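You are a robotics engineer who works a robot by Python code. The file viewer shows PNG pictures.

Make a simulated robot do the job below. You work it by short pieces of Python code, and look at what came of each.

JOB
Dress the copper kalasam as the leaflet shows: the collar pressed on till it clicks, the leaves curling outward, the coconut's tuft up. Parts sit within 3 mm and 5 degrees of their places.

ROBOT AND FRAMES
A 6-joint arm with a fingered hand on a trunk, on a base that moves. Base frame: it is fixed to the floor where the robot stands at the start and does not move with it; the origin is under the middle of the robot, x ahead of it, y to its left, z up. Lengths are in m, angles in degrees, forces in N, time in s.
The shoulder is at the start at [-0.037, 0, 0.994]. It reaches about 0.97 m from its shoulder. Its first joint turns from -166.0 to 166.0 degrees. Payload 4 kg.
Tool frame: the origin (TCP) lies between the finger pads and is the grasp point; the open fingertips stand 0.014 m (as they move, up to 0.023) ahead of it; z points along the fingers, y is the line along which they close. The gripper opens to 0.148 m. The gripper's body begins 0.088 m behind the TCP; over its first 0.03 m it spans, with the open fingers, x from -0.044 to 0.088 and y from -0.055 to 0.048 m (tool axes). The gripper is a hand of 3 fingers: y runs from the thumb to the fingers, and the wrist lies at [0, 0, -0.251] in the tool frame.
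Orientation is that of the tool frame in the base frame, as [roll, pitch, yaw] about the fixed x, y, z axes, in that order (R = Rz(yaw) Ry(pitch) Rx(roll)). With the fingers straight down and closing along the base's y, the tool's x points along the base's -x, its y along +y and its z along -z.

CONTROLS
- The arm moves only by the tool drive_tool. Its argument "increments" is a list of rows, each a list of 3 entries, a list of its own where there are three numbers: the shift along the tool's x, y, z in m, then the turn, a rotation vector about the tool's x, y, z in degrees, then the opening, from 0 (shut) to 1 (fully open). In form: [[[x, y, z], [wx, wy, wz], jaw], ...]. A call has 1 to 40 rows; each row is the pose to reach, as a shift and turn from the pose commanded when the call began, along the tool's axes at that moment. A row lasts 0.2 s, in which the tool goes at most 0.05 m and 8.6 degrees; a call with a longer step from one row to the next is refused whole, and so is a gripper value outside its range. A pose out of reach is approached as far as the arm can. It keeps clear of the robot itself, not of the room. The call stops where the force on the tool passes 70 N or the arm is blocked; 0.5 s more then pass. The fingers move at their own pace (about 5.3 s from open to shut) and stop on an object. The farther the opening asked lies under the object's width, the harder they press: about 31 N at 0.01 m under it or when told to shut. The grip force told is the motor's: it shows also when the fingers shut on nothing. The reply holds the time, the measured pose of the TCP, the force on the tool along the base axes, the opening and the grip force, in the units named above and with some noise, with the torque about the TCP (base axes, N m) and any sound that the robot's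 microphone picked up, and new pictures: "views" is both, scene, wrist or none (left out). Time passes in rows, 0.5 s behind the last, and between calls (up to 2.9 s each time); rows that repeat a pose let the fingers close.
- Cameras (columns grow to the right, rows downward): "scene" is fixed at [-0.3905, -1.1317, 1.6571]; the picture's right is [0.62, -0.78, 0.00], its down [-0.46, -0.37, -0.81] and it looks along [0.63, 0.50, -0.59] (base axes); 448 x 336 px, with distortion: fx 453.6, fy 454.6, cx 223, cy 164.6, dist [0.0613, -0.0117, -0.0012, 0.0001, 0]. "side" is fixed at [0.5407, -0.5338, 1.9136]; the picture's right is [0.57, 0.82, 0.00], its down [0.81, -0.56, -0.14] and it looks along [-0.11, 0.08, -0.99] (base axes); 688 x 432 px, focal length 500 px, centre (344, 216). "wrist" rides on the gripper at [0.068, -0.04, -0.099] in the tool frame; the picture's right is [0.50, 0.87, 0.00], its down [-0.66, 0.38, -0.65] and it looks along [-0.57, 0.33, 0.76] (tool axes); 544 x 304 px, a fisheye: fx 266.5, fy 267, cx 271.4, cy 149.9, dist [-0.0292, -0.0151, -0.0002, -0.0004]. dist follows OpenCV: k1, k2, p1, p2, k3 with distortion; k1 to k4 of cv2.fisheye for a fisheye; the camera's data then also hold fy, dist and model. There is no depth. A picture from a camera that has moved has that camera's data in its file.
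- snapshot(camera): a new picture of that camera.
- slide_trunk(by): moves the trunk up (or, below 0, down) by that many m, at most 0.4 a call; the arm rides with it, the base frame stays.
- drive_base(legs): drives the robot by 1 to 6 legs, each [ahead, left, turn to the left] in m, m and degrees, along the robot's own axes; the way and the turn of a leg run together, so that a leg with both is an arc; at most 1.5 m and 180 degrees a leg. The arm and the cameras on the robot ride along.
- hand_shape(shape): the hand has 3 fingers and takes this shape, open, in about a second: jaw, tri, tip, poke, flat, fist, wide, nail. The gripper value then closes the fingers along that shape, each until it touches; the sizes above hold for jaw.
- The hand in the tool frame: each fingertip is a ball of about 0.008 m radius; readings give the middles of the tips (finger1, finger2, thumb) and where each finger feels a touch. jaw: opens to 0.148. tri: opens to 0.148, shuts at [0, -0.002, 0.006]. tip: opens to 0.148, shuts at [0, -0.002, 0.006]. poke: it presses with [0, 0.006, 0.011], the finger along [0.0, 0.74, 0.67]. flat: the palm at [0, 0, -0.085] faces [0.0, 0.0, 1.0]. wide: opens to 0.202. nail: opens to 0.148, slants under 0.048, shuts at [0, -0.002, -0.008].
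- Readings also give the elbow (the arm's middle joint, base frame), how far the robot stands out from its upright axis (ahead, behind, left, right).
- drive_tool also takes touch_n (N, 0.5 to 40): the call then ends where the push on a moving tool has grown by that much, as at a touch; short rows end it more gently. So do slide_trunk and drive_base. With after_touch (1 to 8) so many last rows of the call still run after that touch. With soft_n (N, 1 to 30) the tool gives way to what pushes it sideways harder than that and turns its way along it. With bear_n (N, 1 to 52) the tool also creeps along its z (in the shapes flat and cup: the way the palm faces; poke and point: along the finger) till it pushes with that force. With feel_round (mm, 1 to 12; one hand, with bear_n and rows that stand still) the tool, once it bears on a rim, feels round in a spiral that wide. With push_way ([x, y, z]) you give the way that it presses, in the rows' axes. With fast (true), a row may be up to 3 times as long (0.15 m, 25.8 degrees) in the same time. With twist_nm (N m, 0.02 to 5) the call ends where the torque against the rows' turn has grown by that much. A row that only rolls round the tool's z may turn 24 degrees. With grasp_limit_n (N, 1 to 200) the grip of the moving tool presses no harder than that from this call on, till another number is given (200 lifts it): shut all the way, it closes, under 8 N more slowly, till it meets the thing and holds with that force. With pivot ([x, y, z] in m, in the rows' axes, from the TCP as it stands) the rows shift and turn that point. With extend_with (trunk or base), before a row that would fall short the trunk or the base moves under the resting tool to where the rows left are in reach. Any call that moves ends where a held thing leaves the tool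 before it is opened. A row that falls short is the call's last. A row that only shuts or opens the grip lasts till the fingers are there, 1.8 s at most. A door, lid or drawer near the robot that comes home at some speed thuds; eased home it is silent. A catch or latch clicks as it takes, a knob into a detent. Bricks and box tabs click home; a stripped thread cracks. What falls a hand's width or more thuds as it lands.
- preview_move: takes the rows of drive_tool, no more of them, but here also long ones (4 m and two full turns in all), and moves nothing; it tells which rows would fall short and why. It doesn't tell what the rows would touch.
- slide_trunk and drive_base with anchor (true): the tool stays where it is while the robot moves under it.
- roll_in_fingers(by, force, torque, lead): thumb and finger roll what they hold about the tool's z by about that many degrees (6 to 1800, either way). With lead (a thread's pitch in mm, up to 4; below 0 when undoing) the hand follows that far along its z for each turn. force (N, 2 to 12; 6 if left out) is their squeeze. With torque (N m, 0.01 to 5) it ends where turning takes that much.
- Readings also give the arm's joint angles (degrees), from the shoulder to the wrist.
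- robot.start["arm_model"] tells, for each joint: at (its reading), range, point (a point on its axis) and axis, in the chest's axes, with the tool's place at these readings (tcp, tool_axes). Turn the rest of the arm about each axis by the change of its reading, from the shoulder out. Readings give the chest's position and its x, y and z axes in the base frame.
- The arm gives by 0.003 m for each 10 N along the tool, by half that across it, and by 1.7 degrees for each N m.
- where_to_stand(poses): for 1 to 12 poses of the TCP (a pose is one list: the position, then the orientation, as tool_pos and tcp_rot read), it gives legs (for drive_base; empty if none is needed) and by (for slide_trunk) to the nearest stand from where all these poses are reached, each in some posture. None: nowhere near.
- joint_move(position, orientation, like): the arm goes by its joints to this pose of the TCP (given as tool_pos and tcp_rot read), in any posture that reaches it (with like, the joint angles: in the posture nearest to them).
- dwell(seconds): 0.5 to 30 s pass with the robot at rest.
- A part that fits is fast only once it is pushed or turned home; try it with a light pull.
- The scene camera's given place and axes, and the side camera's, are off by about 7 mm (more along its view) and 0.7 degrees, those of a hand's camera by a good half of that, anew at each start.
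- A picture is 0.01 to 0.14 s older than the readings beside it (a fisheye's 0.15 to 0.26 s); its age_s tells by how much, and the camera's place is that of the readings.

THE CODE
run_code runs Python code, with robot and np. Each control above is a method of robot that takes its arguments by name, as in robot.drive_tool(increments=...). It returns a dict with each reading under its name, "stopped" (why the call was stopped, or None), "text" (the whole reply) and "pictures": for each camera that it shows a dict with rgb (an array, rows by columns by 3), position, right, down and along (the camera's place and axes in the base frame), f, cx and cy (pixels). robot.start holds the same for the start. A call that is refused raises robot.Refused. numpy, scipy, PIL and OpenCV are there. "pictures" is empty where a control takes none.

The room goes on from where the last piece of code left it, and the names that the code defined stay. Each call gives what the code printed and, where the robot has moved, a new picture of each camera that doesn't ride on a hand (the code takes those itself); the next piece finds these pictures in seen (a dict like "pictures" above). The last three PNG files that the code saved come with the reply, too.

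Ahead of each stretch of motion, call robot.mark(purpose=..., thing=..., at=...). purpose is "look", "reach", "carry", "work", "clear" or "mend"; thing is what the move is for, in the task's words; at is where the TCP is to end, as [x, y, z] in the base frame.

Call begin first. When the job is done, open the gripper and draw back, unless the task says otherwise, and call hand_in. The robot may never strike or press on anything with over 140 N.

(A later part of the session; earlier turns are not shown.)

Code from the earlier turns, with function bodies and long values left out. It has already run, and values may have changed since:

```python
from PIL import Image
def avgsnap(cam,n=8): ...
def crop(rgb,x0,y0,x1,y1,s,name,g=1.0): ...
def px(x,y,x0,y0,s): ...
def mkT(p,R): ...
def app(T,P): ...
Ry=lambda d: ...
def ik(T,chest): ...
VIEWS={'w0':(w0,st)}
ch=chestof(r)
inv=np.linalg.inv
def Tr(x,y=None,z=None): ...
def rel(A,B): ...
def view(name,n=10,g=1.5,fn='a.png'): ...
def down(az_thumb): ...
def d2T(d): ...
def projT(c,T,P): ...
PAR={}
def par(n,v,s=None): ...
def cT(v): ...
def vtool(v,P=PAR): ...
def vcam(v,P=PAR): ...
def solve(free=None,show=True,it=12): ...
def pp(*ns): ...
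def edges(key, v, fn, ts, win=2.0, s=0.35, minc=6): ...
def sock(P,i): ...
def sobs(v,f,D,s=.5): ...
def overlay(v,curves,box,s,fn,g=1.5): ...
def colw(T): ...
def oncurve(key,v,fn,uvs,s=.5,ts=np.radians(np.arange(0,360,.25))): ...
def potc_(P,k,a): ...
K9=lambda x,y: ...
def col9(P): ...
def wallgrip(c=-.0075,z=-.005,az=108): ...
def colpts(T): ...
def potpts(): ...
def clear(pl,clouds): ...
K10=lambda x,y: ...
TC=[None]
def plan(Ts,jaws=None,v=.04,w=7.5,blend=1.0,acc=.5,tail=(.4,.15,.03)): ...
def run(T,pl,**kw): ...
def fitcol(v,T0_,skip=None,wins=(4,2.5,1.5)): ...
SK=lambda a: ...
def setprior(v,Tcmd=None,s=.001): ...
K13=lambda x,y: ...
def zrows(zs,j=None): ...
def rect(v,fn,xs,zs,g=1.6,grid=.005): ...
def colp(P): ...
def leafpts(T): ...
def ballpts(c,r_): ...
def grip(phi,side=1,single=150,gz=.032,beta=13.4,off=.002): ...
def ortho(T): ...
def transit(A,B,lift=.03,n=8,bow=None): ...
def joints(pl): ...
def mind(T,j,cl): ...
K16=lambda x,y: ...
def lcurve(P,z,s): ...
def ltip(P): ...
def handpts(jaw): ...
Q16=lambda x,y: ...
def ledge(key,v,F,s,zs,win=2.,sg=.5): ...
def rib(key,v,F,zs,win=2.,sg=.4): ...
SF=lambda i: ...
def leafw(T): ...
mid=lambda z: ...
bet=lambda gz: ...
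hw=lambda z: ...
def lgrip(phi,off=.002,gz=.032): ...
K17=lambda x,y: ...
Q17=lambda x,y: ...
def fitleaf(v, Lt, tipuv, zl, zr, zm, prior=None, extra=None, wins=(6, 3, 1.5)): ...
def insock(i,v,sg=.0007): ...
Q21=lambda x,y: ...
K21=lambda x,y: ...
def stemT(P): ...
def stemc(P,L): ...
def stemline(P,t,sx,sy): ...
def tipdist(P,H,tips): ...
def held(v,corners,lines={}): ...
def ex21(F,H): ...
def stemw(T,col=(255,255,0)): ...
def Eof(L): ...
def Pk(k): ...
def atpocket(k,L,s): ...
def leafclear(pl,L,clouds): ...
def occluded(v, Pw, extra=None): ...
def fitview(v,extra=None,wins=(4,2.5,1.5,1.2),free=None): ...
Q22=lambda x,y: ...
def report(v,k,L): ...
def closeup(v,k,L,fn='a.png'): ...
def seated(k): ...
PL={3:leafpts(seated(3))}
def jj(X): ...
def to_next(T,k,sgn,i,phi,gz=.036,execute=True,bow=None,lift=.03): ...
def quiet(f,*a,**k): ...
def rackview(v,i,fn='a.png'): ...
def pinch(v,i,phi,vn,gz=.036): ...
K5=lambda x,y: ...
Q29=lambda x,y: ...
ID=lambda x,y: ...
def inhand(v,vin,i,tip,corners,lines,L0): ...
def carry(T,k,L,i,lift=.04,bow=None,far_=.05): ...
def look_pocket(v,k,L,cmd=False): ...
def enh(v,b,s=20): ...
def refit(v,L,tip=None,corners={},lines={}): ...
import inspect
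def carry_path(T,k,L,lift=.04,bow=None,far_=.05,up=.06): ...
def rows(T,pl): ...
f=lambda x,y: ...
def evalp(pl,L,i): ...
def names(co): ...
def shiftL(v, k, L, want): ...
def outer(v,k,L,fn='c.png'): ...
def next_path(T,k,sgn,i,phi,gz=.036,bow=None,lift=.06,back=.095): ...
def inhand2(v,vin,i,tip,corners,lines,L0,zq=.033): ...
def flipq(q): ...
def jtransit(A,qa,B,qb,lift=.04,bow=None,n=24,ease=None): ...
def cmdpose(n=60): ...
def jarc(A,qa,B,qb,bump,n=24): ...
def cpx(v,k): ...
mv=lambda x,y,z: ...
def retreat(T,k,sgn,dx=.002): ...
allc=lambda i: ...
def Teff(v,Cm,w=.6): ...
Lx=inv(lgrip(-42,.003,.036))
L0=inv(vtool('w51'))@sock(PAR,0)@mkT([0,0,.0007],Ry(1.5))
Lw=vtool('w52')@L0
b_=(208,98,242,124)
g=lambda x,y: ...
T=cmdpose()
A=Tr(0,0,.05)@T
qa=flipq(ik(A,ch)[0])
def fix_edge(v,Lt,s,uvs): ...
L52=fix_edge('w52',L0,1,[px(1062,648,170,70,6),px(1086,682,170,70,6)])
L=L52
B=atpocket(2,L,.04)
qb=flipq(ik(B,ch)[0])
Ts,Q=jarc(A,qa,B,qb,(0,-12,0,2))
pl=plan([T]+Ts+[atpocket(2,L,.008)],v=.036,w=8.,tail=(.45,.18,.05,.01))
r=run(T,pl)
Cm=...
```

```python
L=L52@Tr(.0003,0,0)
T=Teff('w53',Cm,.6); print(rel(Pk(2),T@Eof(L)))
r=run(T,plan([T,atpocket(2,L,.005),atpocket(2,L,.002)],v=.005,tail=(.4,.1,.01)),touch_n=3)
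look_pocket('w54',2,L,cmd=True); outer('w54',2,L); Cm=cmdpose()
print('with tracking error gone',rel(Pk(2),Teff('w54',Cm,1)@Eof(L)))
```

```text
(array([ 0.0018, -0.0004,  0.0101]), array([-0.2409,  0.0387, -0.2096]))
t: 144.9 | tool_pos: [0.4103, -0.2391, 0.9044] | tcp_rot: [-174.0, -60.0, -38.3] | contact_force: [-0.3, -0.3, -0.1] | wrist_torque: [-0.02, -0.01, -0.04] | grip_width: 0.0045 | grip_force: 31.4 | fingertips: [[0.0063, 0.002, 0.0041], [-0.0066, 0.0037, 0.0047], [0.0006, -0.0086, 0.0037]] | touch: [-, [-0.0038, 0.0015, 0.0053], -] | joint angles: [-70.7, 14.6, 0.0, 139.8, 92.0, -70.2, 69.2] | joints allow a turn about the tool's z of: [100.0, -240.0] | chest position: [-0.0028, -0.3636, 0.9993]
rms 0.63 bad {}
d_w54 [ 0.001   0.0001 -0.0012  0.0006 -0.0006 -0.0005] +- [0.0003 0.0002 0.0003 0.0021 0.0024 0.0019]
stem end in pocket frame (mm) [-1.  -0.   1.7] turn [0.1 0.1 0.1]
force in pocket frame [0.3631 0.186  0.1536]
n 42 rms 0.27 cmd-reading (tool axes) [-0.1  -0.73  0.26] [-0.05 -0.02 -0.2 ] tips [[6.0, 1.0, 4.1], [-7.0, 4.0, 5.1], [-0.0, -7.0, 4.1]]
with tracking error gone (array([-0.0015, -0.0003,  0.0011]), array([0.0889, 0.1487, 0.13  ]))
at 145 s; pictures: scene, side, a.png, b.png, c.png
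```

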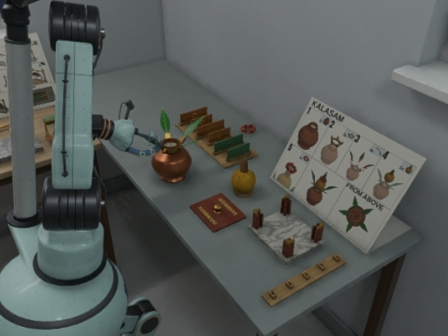

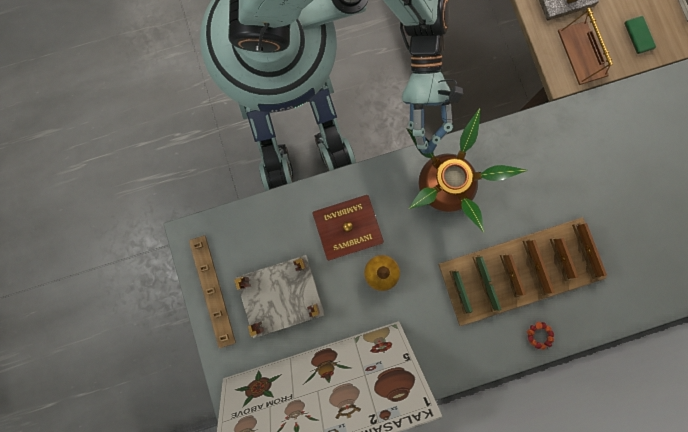

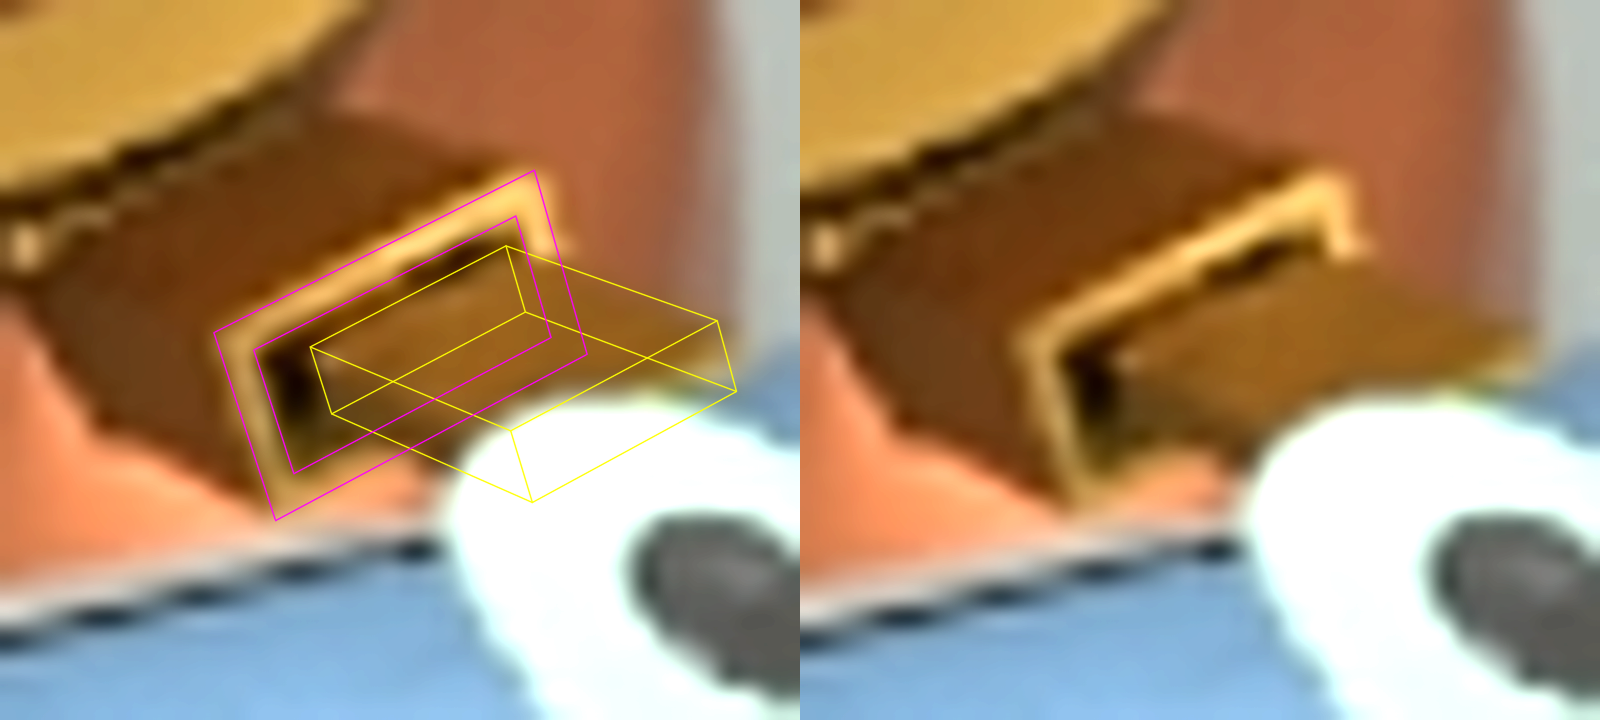

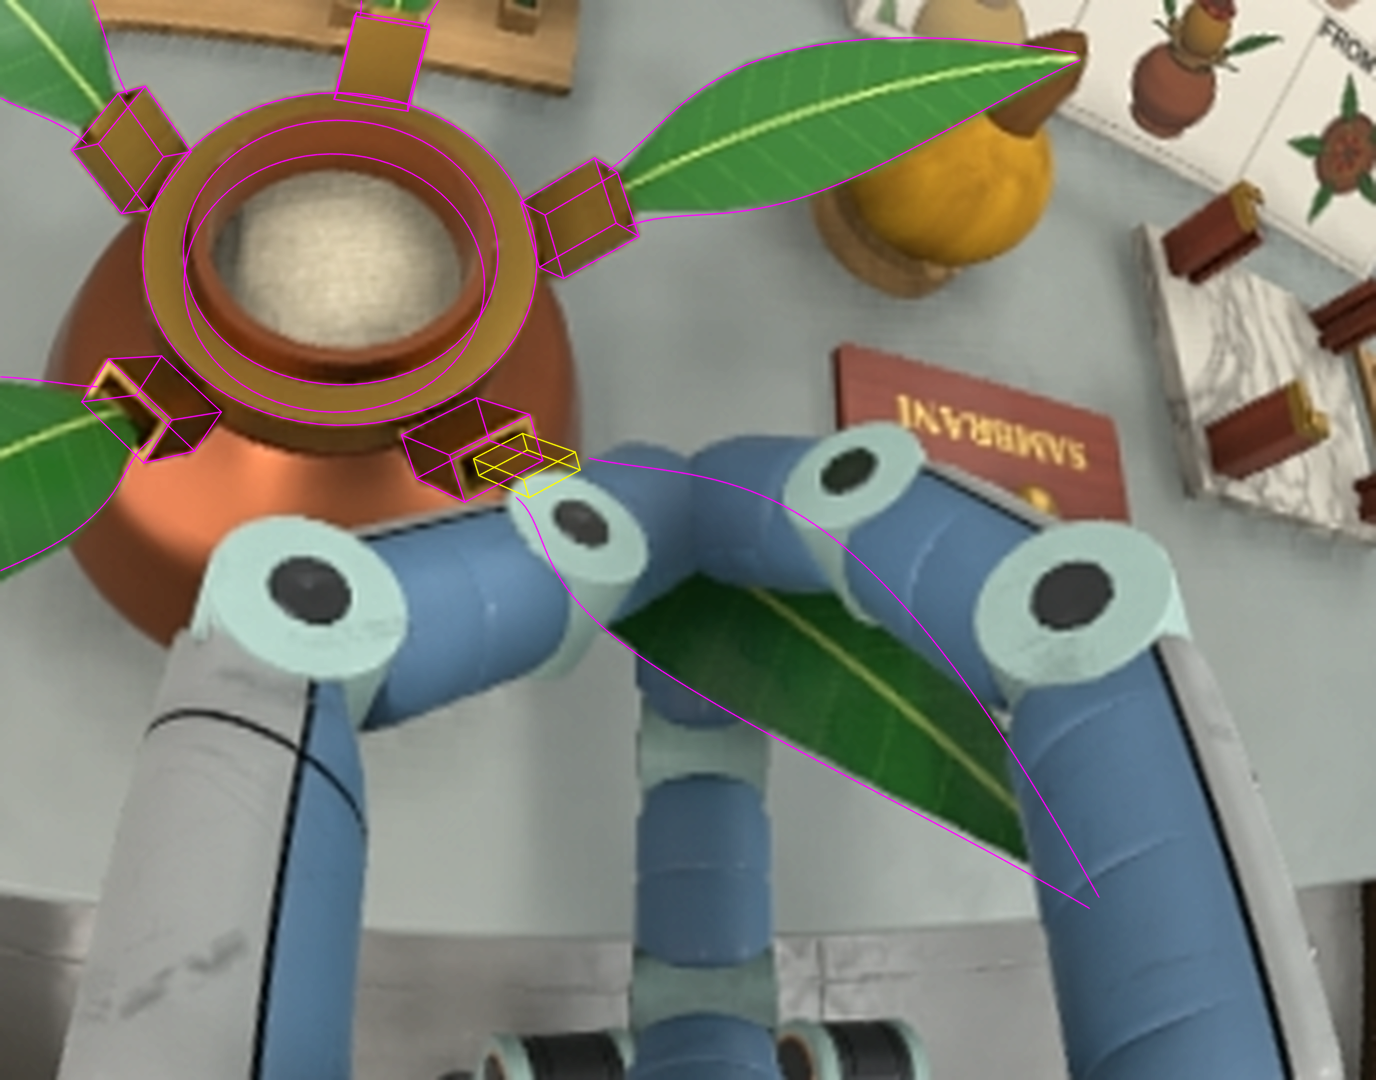

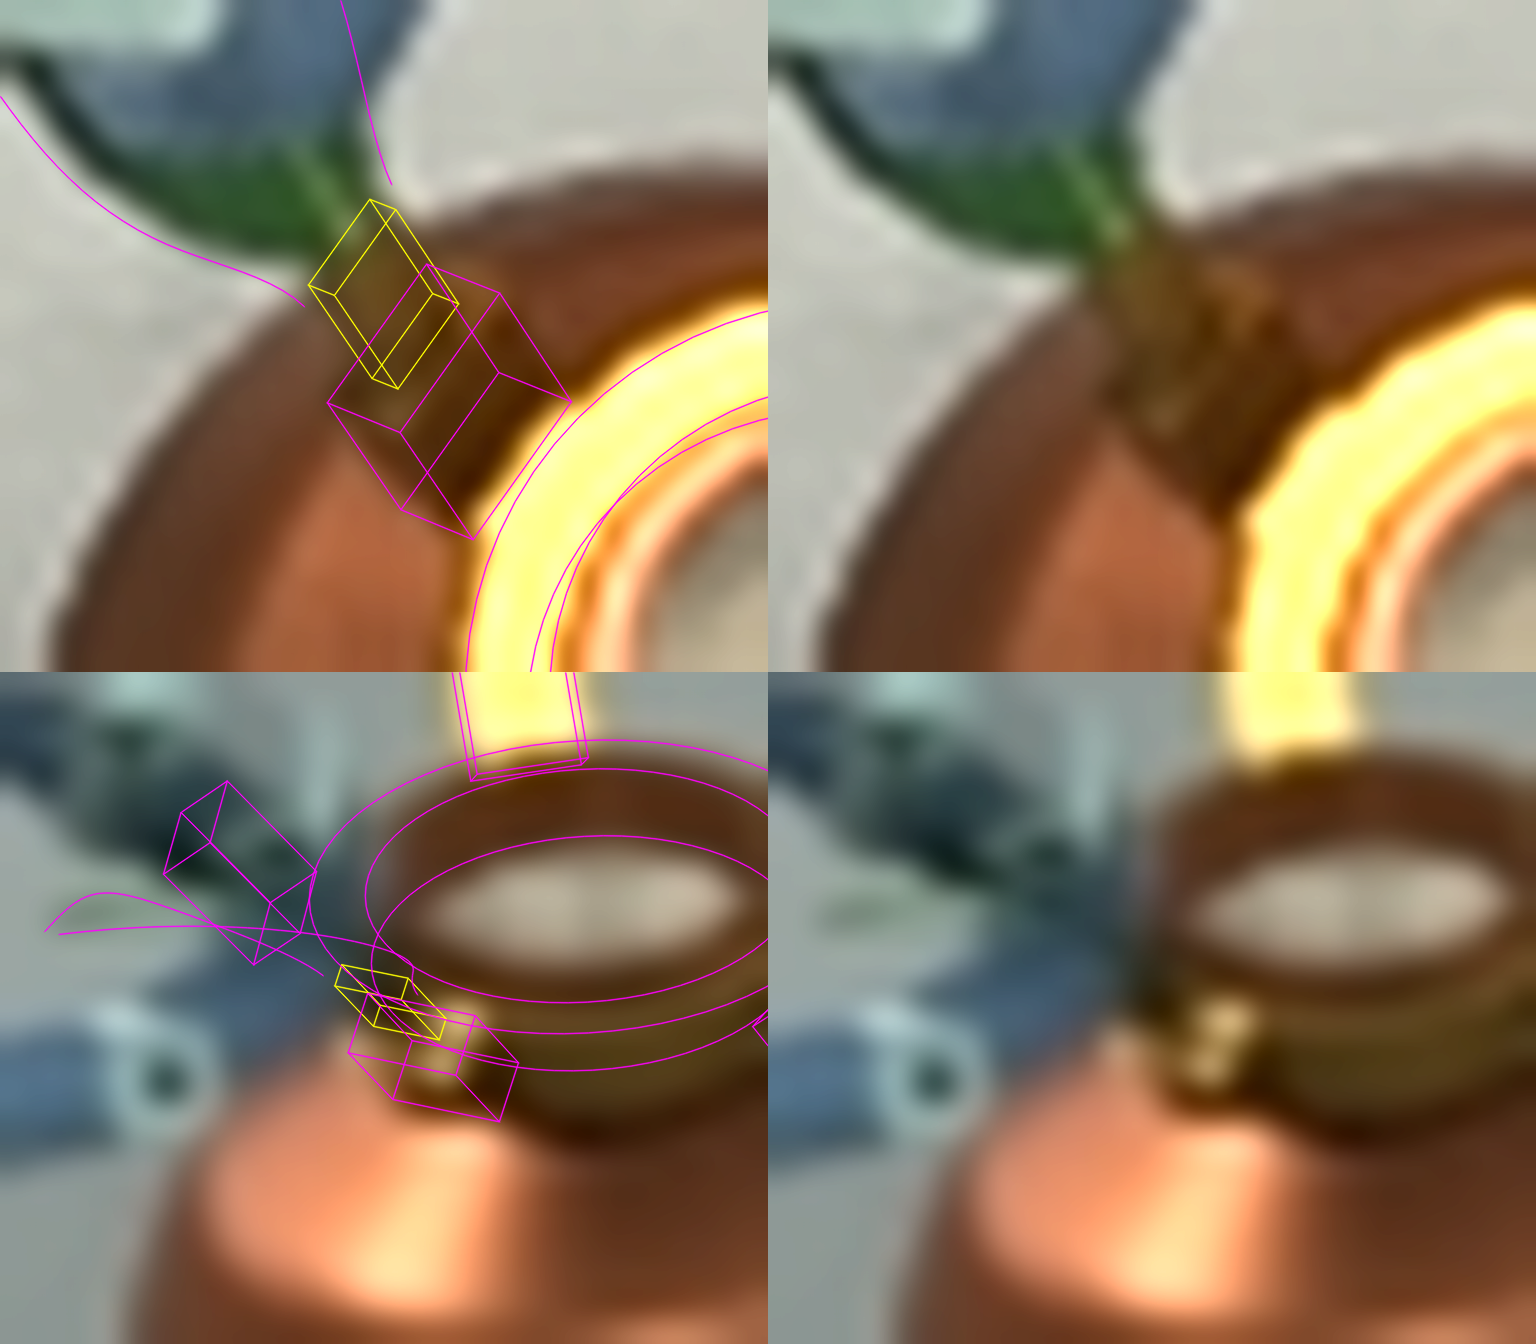

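```python
T=vtool('w54'); Rp=Pk(2)[:3,:3]; mv=lambda x,y,z:Tr(Rp@np.array([x,y,z]))@T
robot.mark(purpose='work',thing='leaf',at=list(atpocket(2,L,-.0153)[:3,3]))
pl=[(mv(.0007,.0001,-.0006),0.)]+[(mv(.0008,.0001,z),0.) for z in np.arange(-.0028,-.021,-.0024)]
r=run(T,pl,touch_n=3)
look_pocket('w55',2,L,cmd=False)
```

```text
t: 147.3 | tool_pos: [0.419, -0.2346, 0.8917] | tcp_rot: [-173.8, -60.0, -38.6] | contact_force: [0.2, -0.3, 0.4] | wrist_torque: [0.01, 0.01, 0.01] | grip_width: 0.0045 | grip_force: 30.9 | fingertips: [[0.0063, 0.002, 0.0041], [-0.0069, 0.0052, 0.0047], [0.0006, -0.0086, 0.0037]] | touch: [-, [-0.003, 0.0023, 0.0049], -] | joint angles: [-69.5, 17.4, 0.0, 138.6, 90.3, -69.6, 70.9] | joints allow a turn about the tool's z of: [100.0, -240.0] | chest position: [-0.0028, -0.3636, 0.9992] | stopped in row 9: the force on the tool changed by as much as was asked; the commanded pose now lies on the row's line, as far along as the tool got
STOPPED stopped in row 9: the force on the tool changed by as much as was asked; the commanded pose now lies on the row's line, as far along as the tool got
rms 0.43 bad {}
d_w55 [ 0.      0.001   0.0003  0.0007 -0.0001 -0.0012] +- [0.0003 0.0002 0.0003 0.0021 0.0023 0.0018]
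stem end in pocket frame (mm) [ -0.1  -0.7 -14.7] turn [0.1 0.3 0.1]
force in pocket frame [-0.3166  0.3488  0.261 ]
at 147 s; pictures: scene, side, a.png, b.png
```

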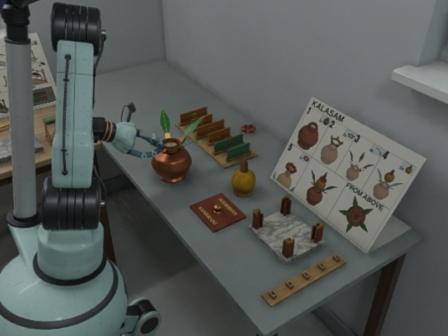

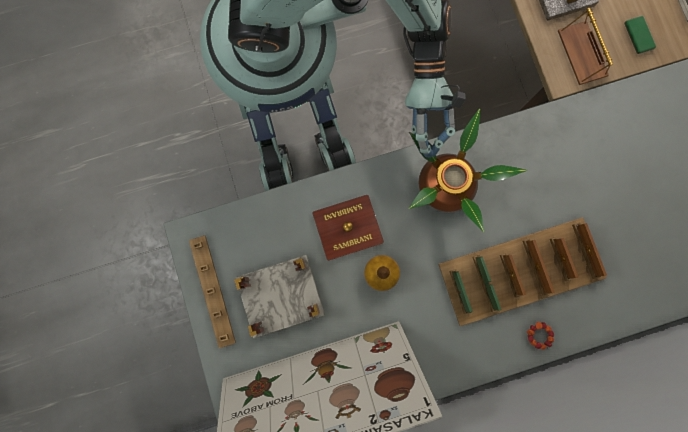

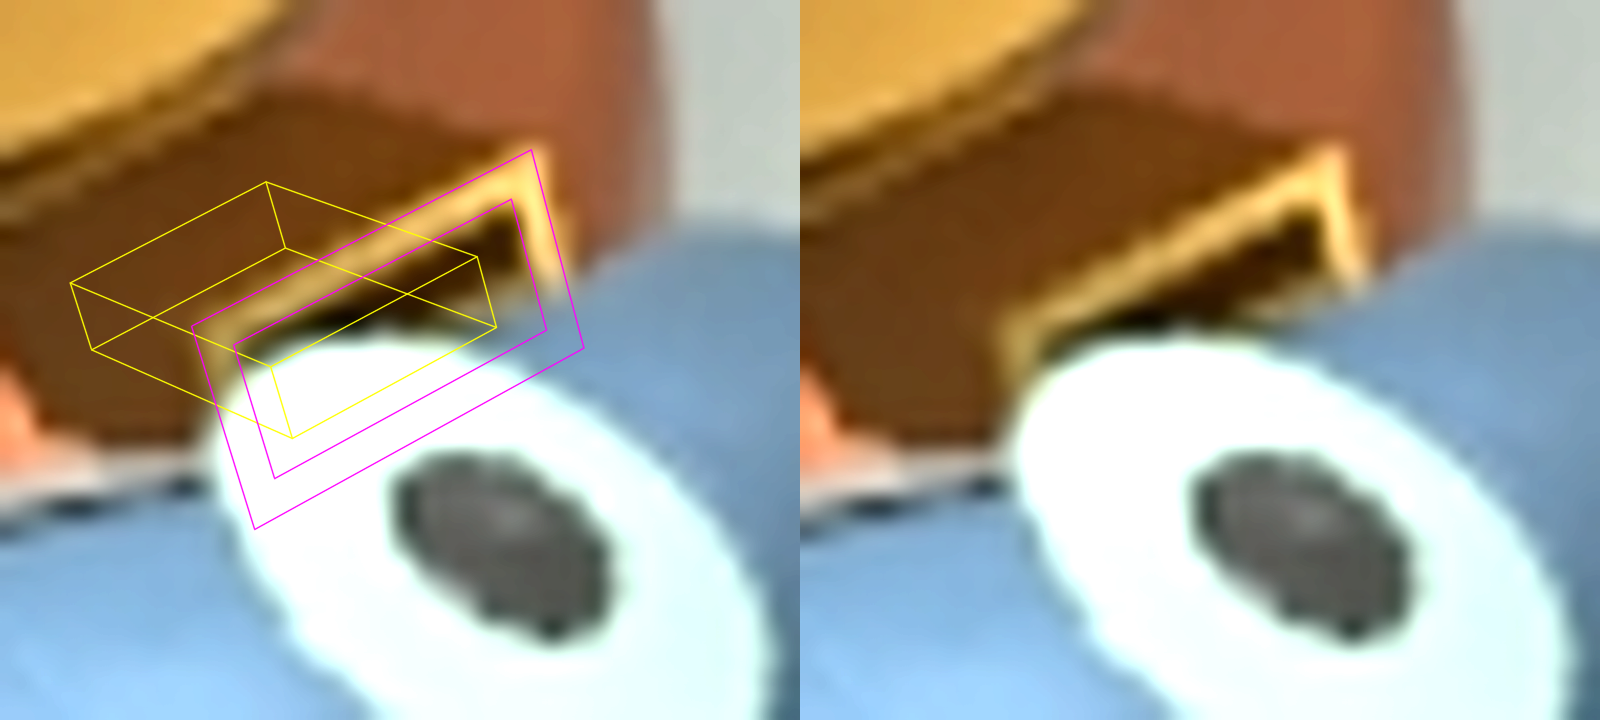

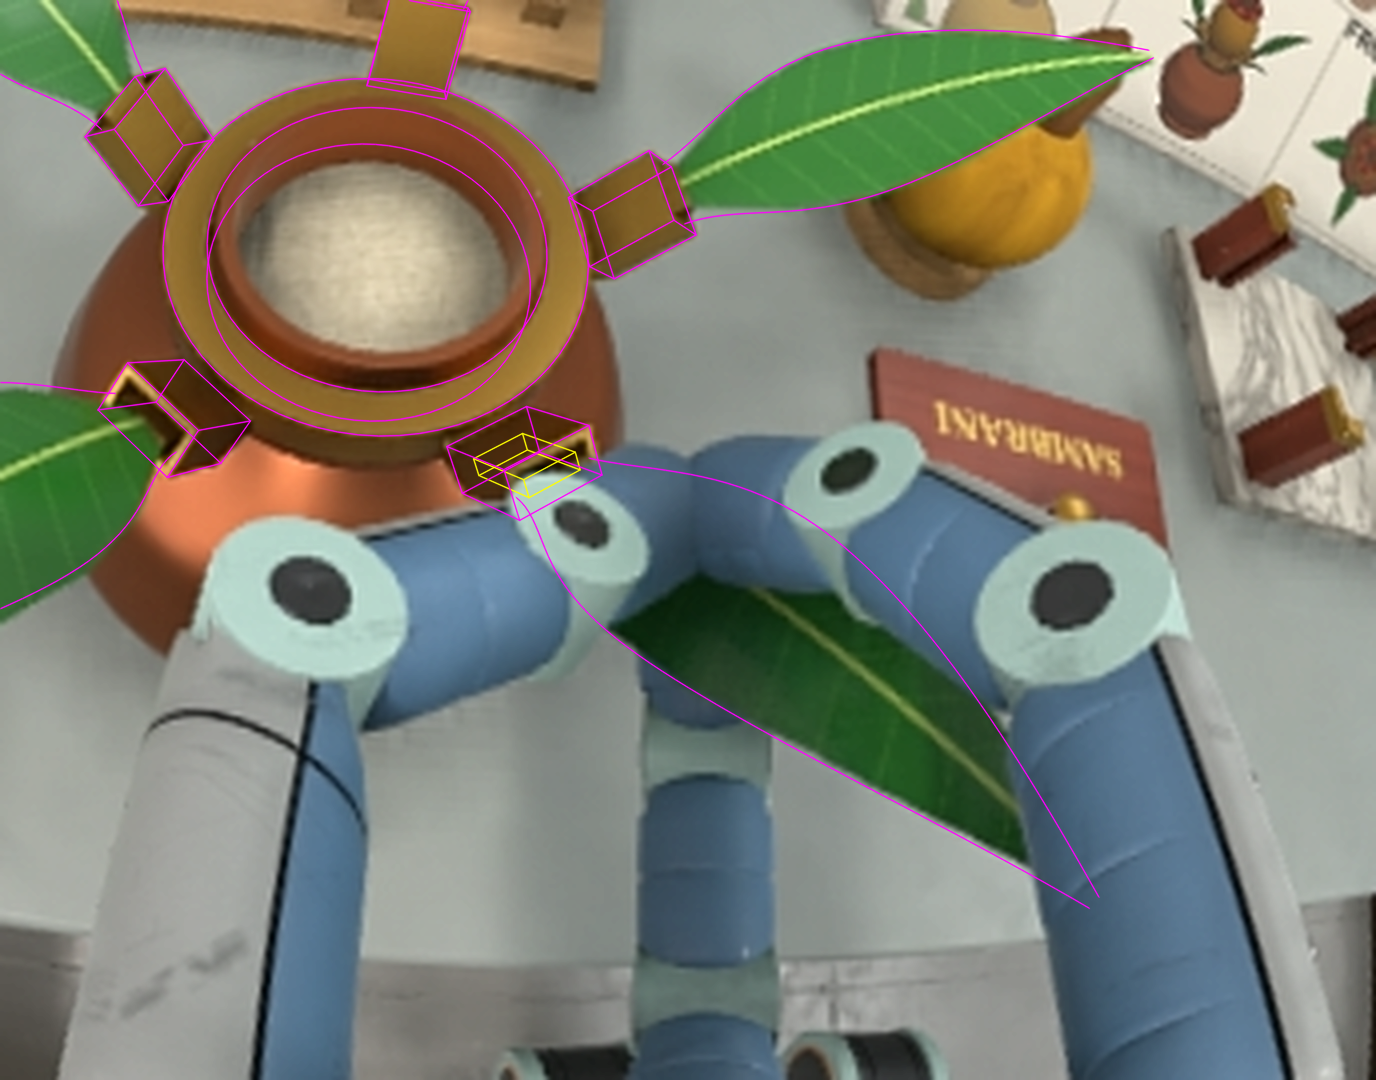

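```python
T=vtool('w55'); PL[2]=leafpts(seated(2))
robot.mark(purpose='clear',thing='leaf',at=list((T@Tr(0,0,-.065))[:3,3]))
r=run(T,[(T,.17),(T,.17)])
view('w56',12,fn=None); setprior('w56',T,.001); fitview('w56',np.concatenate(list(PL.values())))
overlay('w56',sum([leafw(seated(m)) for m in PL],[])+colw(colp(PAR)),(0,0,544,304),3,'b.png')
pc_=PAR['p_coco']; good=[]
for v_ in VIEWS:
    if v_[0]!='w': continue
    try:
        uv=projT(VIEWS[v_][0],vcam(v_),pc_+[0,0,.02])[0]; d_=np.linalg.norm(vcam(v_)[:3,3]-pc_)
        if 20<uv[0]<524 and 15<uv[1]<290 and not occluded(v_,np.array([pc_,pc_+[0,0,.07]])).any(): good.append((v_,uv.round(0).tolist(),round(d_,2),(vcam(v_)[:3,3]-pc_).round(2).tolist()))
    except Exception as e: pass
for x in good: print(x)
print(list(VIEWS))
```

```text
t: 148.7 | tool_pos: [0.4189, -0.2348, 0.8916] | tcp_rot: [-173.9, -60.0, -38.4] | contact_force: [-0.1, 0.6, 0.1] | mean force: [-0.29, -0.24, 0.24] | wrist_torque: [0.0, 0.03, -0.01] | grip_width: 0.0263 | grip_force: 0.0 | fingertips: [[0.0167, 0.0095, 0.0057], [-0.0175, 0.011, 0.0054], [0.0002, -0.0199, 0.0053]] | joint angles: [-69.5, 17.4, 0.0, 138.6, 90.3, -69.6, 70.9] | joints allow a turn about the tool's z of: [100.0, -240.0] | chest position: [-0.0028, -0.3636, 0.9993]
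rms 0.49 bad {}
d_w56 [ 0.      0.0009  0.0002  0.0009  0.     -0.0008] +- [0.0002 0.0001 0.0002 0.0016 0.0018 0.0015]
('w0', [51.0, 89.0], np.float64(0.55), [-0.32, 0.28, 0.35])
('w1', [326.0, 179.0], np.float64(0.51), [-0.33, -0.17, 0.35])
('w1b', [325.0, 179.0], np.float64(0.51), [-0.33, -0.17, 0.35])
('w6', [192.0, 212.0], np.float64(0.4), [-0.15, 0.29, 0.24])
('w7', [174.0, 228.0], np.float64(0.38), [-0.18, 0.29, 0.18])
('w8', [176.0, 227.0], np.float64(0.38), [-0.18, 0.29, 0.18])
('w9', [175.0, 227.0], np.float64(0.38), [-0.18, 0.29, 0.18])
('w10', [360.0, 117.0], np.float64(0.41), [-0.03, 0.39, 0.1])
('w11', [362.0, 120.0], np.float64(0.4), [-0.04, 0.39, 0.1])
('w53', [341.0, 31.0], np.float64(0.42), [-0.19, 0.27, 0.25])
('w54', [344.0, 34.0], np.float64(0.41), [-0.19, 0.28, 0.24])
('w55', [354.0, 34.0], np.float64(0.4), [-0.18, 0.28, 0.23])
('w56', [354.0, 34.0], np.float64(0.4), [-0.18, 0.28, 0.23])
['w0', 'w1', 'w1b', 'w2', 's0', 'c0', 's1', 'c1', 'w3', 'w3b', 's3', 'c3', 'w4', 'w5', 'w6', 'c6', 'w7', 'w8', 's8', 'c8', 'w9', 's9', 'c9', 'w10', 'w11', 'w12', 'w13', 'w14', 'w15', 'w16', 's16', 'c16', 'w17', 'w18', 'w19', 'w20', 'w21', 'c21', 'w22', 'w23', 'w24', 'w25', 'w26', 'w27', 'w28', 'w29', 'w30', 'w31', 'w32', 'w33', 'w34', 'w35', 'w36', 'w37', 'w38', 'w39', 'w40', 's40', 'c40', 'w41', 's41', 'c41', 'w42', 'w43', 'w44', 'w45', 'w46', 's46', 'c46', 'w47', 's47', 'c47', 'w48', 's48', 'c48', 'w49', 'w50', 'w51', 'w52', 'w53', 's53', 'c53', 'w54', 's54', 'c54', 'w55', 'w56']
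at 149 s; pictures: scene, side, b.png
```

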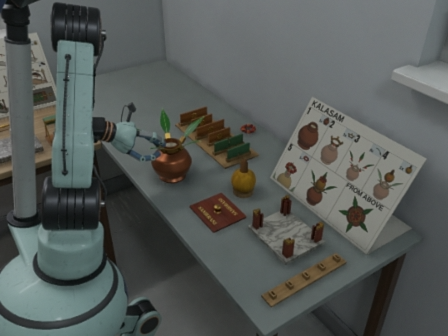

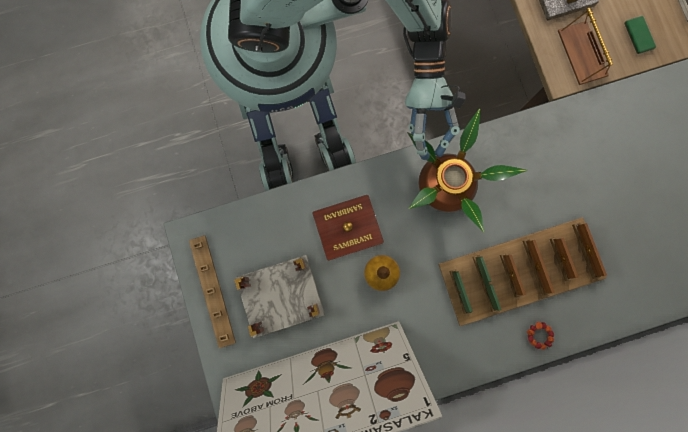

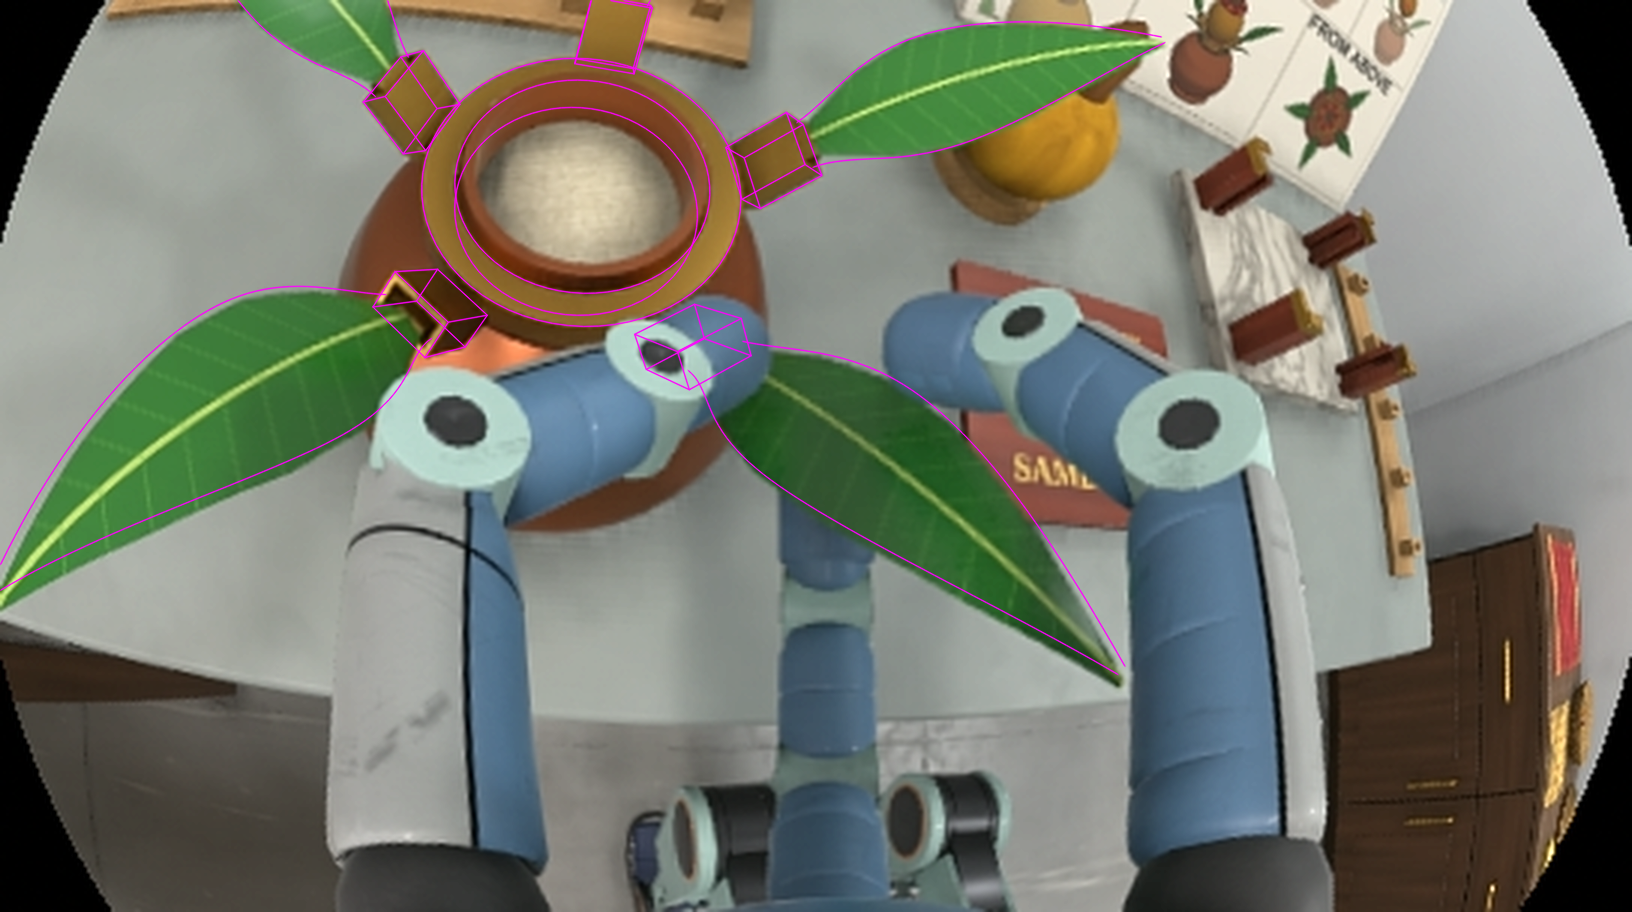

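```python
VIEWS['s56']=(avgsnap('side',16),None); VIEWS['c56']=(avgsnap('scene',16),None)
ims=[]; CB={}
for v_,h_ in (('w10',48),('w8',48),('w53',48),('w1b',40),('c56',24),('s56',24)):
    c_=projT(VIEWS[v_][0],vcam(v_),pc_+[0,0,.018])[0].astype(int); c_[1]=max(c_[1],h_); b_=(c_[0]-h_,c_[1]-h_,c_[0]+h_,c_[1]+h_); s_=480//(2*h_); CB[v_]=(b_,s_)
    ims.append(np.array(crop(VIEWS[v_][0]['rgb'],*b_,s_,None,1.7)))
Image.fromarray(np.vstack([np.hstack(ims[:3]),np.hstack(ims[3:])])).save('a.png'); print(CB)
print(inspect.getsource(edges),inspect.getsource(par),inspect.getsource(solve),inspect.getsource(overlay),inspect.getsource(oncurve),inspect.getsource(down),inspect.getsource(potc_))
print(PAR['pot'],colp(PAR))
lf=np.array([.72,-.70,.86])
for v_ in VIEWS:
    if v_[0]=='w':
        uv=projT(VIEWS[v_][0],vcam(v_),lf)[0]
        if 40<uv[0]<500 and 20<uv[1]<280: print(v_,uv.round(0),np.linalg.norm(vcam(v_)[:3,3]-lf).round(2),end='; ')
```

```text
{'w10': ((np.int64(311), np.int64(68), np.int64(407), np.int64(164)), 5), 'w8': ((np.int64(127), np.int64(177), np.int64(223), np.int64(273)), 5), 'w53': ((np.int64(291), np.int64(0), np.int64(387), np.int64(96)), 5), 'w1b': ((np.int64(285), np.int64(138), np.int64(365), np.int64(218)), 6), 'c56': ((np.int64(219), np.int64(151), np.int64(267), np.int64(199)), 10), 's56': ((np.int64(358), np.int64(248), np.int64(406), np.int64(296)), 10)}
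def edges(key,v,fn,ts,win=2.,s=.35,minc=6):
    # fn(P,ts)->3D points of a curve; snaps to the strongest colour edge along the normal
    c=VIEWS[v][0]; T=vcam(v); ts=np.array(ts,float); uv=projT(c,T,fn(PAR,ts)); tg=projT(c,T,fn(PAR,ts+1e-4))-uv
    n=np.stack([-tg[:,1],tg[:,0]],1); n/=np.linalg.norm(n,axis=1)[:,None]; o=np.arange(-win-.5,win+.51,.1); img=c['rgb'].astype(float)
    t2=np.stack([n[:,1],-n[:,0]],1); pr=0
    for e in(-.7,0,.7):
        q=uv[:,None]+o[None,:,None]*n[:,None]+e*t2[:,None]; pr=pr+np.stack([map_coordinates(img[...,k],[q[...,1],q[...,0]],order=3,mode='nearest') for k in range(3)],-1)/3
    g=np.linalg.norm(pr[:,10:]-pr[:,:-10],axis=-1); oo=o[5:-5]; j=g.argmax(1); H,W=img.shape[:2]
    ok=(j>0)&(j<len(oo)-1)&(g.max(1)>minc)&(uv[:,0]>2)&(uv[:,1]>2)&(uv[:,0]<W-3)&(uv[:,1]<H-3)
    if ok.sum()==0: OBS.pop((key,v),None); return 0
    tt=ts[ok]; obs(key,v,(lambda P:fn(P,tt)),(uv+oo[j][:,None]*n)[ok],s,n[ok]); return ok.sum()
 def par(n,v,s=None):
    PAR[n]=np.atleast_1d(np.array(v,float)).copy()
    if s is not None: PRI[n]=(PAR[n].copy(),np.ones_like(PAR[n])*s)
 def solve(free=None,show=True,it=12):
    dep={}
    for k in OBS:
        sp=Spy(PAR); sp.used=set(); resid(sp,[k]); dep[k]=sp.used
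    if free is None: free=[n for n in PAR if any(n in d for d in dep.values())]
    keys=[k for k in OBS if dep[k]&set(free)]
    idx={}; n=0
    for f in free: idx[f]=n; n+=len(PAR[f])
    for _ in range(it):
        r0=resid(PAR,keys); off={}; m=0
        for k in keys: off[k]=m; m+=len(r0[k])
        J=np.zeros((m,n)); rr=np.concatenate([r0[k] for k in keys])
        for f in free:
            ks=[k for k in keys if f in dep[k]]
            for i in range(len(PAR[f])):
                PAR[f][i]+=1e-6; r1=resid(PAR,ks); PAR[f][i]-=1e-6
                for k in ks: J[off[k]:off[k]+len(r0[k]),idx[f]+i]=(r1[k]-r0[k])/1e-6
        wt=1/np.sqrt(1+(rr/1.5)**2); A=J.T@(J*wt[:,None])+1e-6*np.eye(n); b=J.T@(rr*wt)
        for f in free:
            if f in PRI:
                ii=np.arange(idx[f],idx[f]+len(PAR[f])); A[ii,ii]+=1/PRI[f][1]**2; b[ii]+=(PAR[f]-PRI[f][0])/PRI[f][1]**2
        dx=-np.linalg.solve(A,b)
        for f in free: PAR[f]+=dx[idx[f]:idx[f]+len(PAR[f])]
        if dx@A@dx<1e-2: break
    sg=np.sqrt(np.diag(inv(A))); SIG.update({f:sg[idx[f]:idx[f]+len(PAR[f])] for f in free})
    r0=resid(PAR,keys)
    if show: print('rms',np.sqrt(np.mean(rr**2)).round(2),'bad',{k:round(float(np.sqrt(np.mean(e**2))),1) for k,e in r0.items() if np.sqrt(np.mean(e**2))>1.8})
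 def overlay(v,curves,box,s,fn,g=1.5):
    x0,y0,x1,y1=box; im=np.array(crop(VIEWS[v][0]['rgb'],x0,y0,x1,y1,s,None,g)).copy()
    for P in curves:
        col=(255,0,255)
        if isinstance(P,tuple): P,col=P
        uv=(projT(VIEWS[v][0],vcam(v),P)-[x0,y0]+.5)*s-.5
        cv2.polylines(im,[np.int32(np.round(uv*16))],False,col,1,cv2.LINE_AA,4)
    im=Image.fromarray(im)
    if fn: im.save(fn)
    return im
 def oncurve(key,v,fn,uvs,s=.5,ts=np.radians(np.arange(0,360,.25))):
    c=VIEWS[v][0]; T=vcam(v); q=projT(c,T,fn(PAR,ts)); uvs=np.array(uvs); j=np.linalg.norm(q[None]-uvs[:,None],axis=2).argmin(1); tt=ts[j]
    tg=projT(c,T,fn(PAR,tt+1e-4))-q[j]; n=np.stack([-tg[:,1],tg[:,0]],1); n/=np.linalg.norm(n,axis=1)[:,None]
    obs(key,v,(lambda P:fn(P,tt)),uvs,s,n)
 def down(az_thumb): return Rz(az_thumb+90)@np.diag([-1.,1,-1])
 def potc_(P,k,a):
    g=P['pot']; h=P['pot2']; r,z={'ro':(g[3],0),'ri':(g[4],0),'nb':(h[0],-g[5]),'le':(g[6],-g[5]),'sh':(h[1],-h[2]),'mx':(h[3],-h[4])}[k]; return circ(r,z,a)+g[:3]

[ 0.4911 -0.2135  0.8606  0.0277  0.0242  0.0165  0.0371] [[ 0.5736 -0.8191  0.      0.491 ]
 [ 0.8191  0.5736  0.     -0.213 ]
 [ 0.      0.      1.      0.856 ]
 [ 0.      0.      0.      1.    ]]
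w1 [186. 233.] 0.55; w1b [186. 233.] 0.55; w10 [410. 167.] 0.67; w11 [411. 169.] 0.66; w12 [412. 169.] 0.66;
at 149 s; pictures: a.png
```

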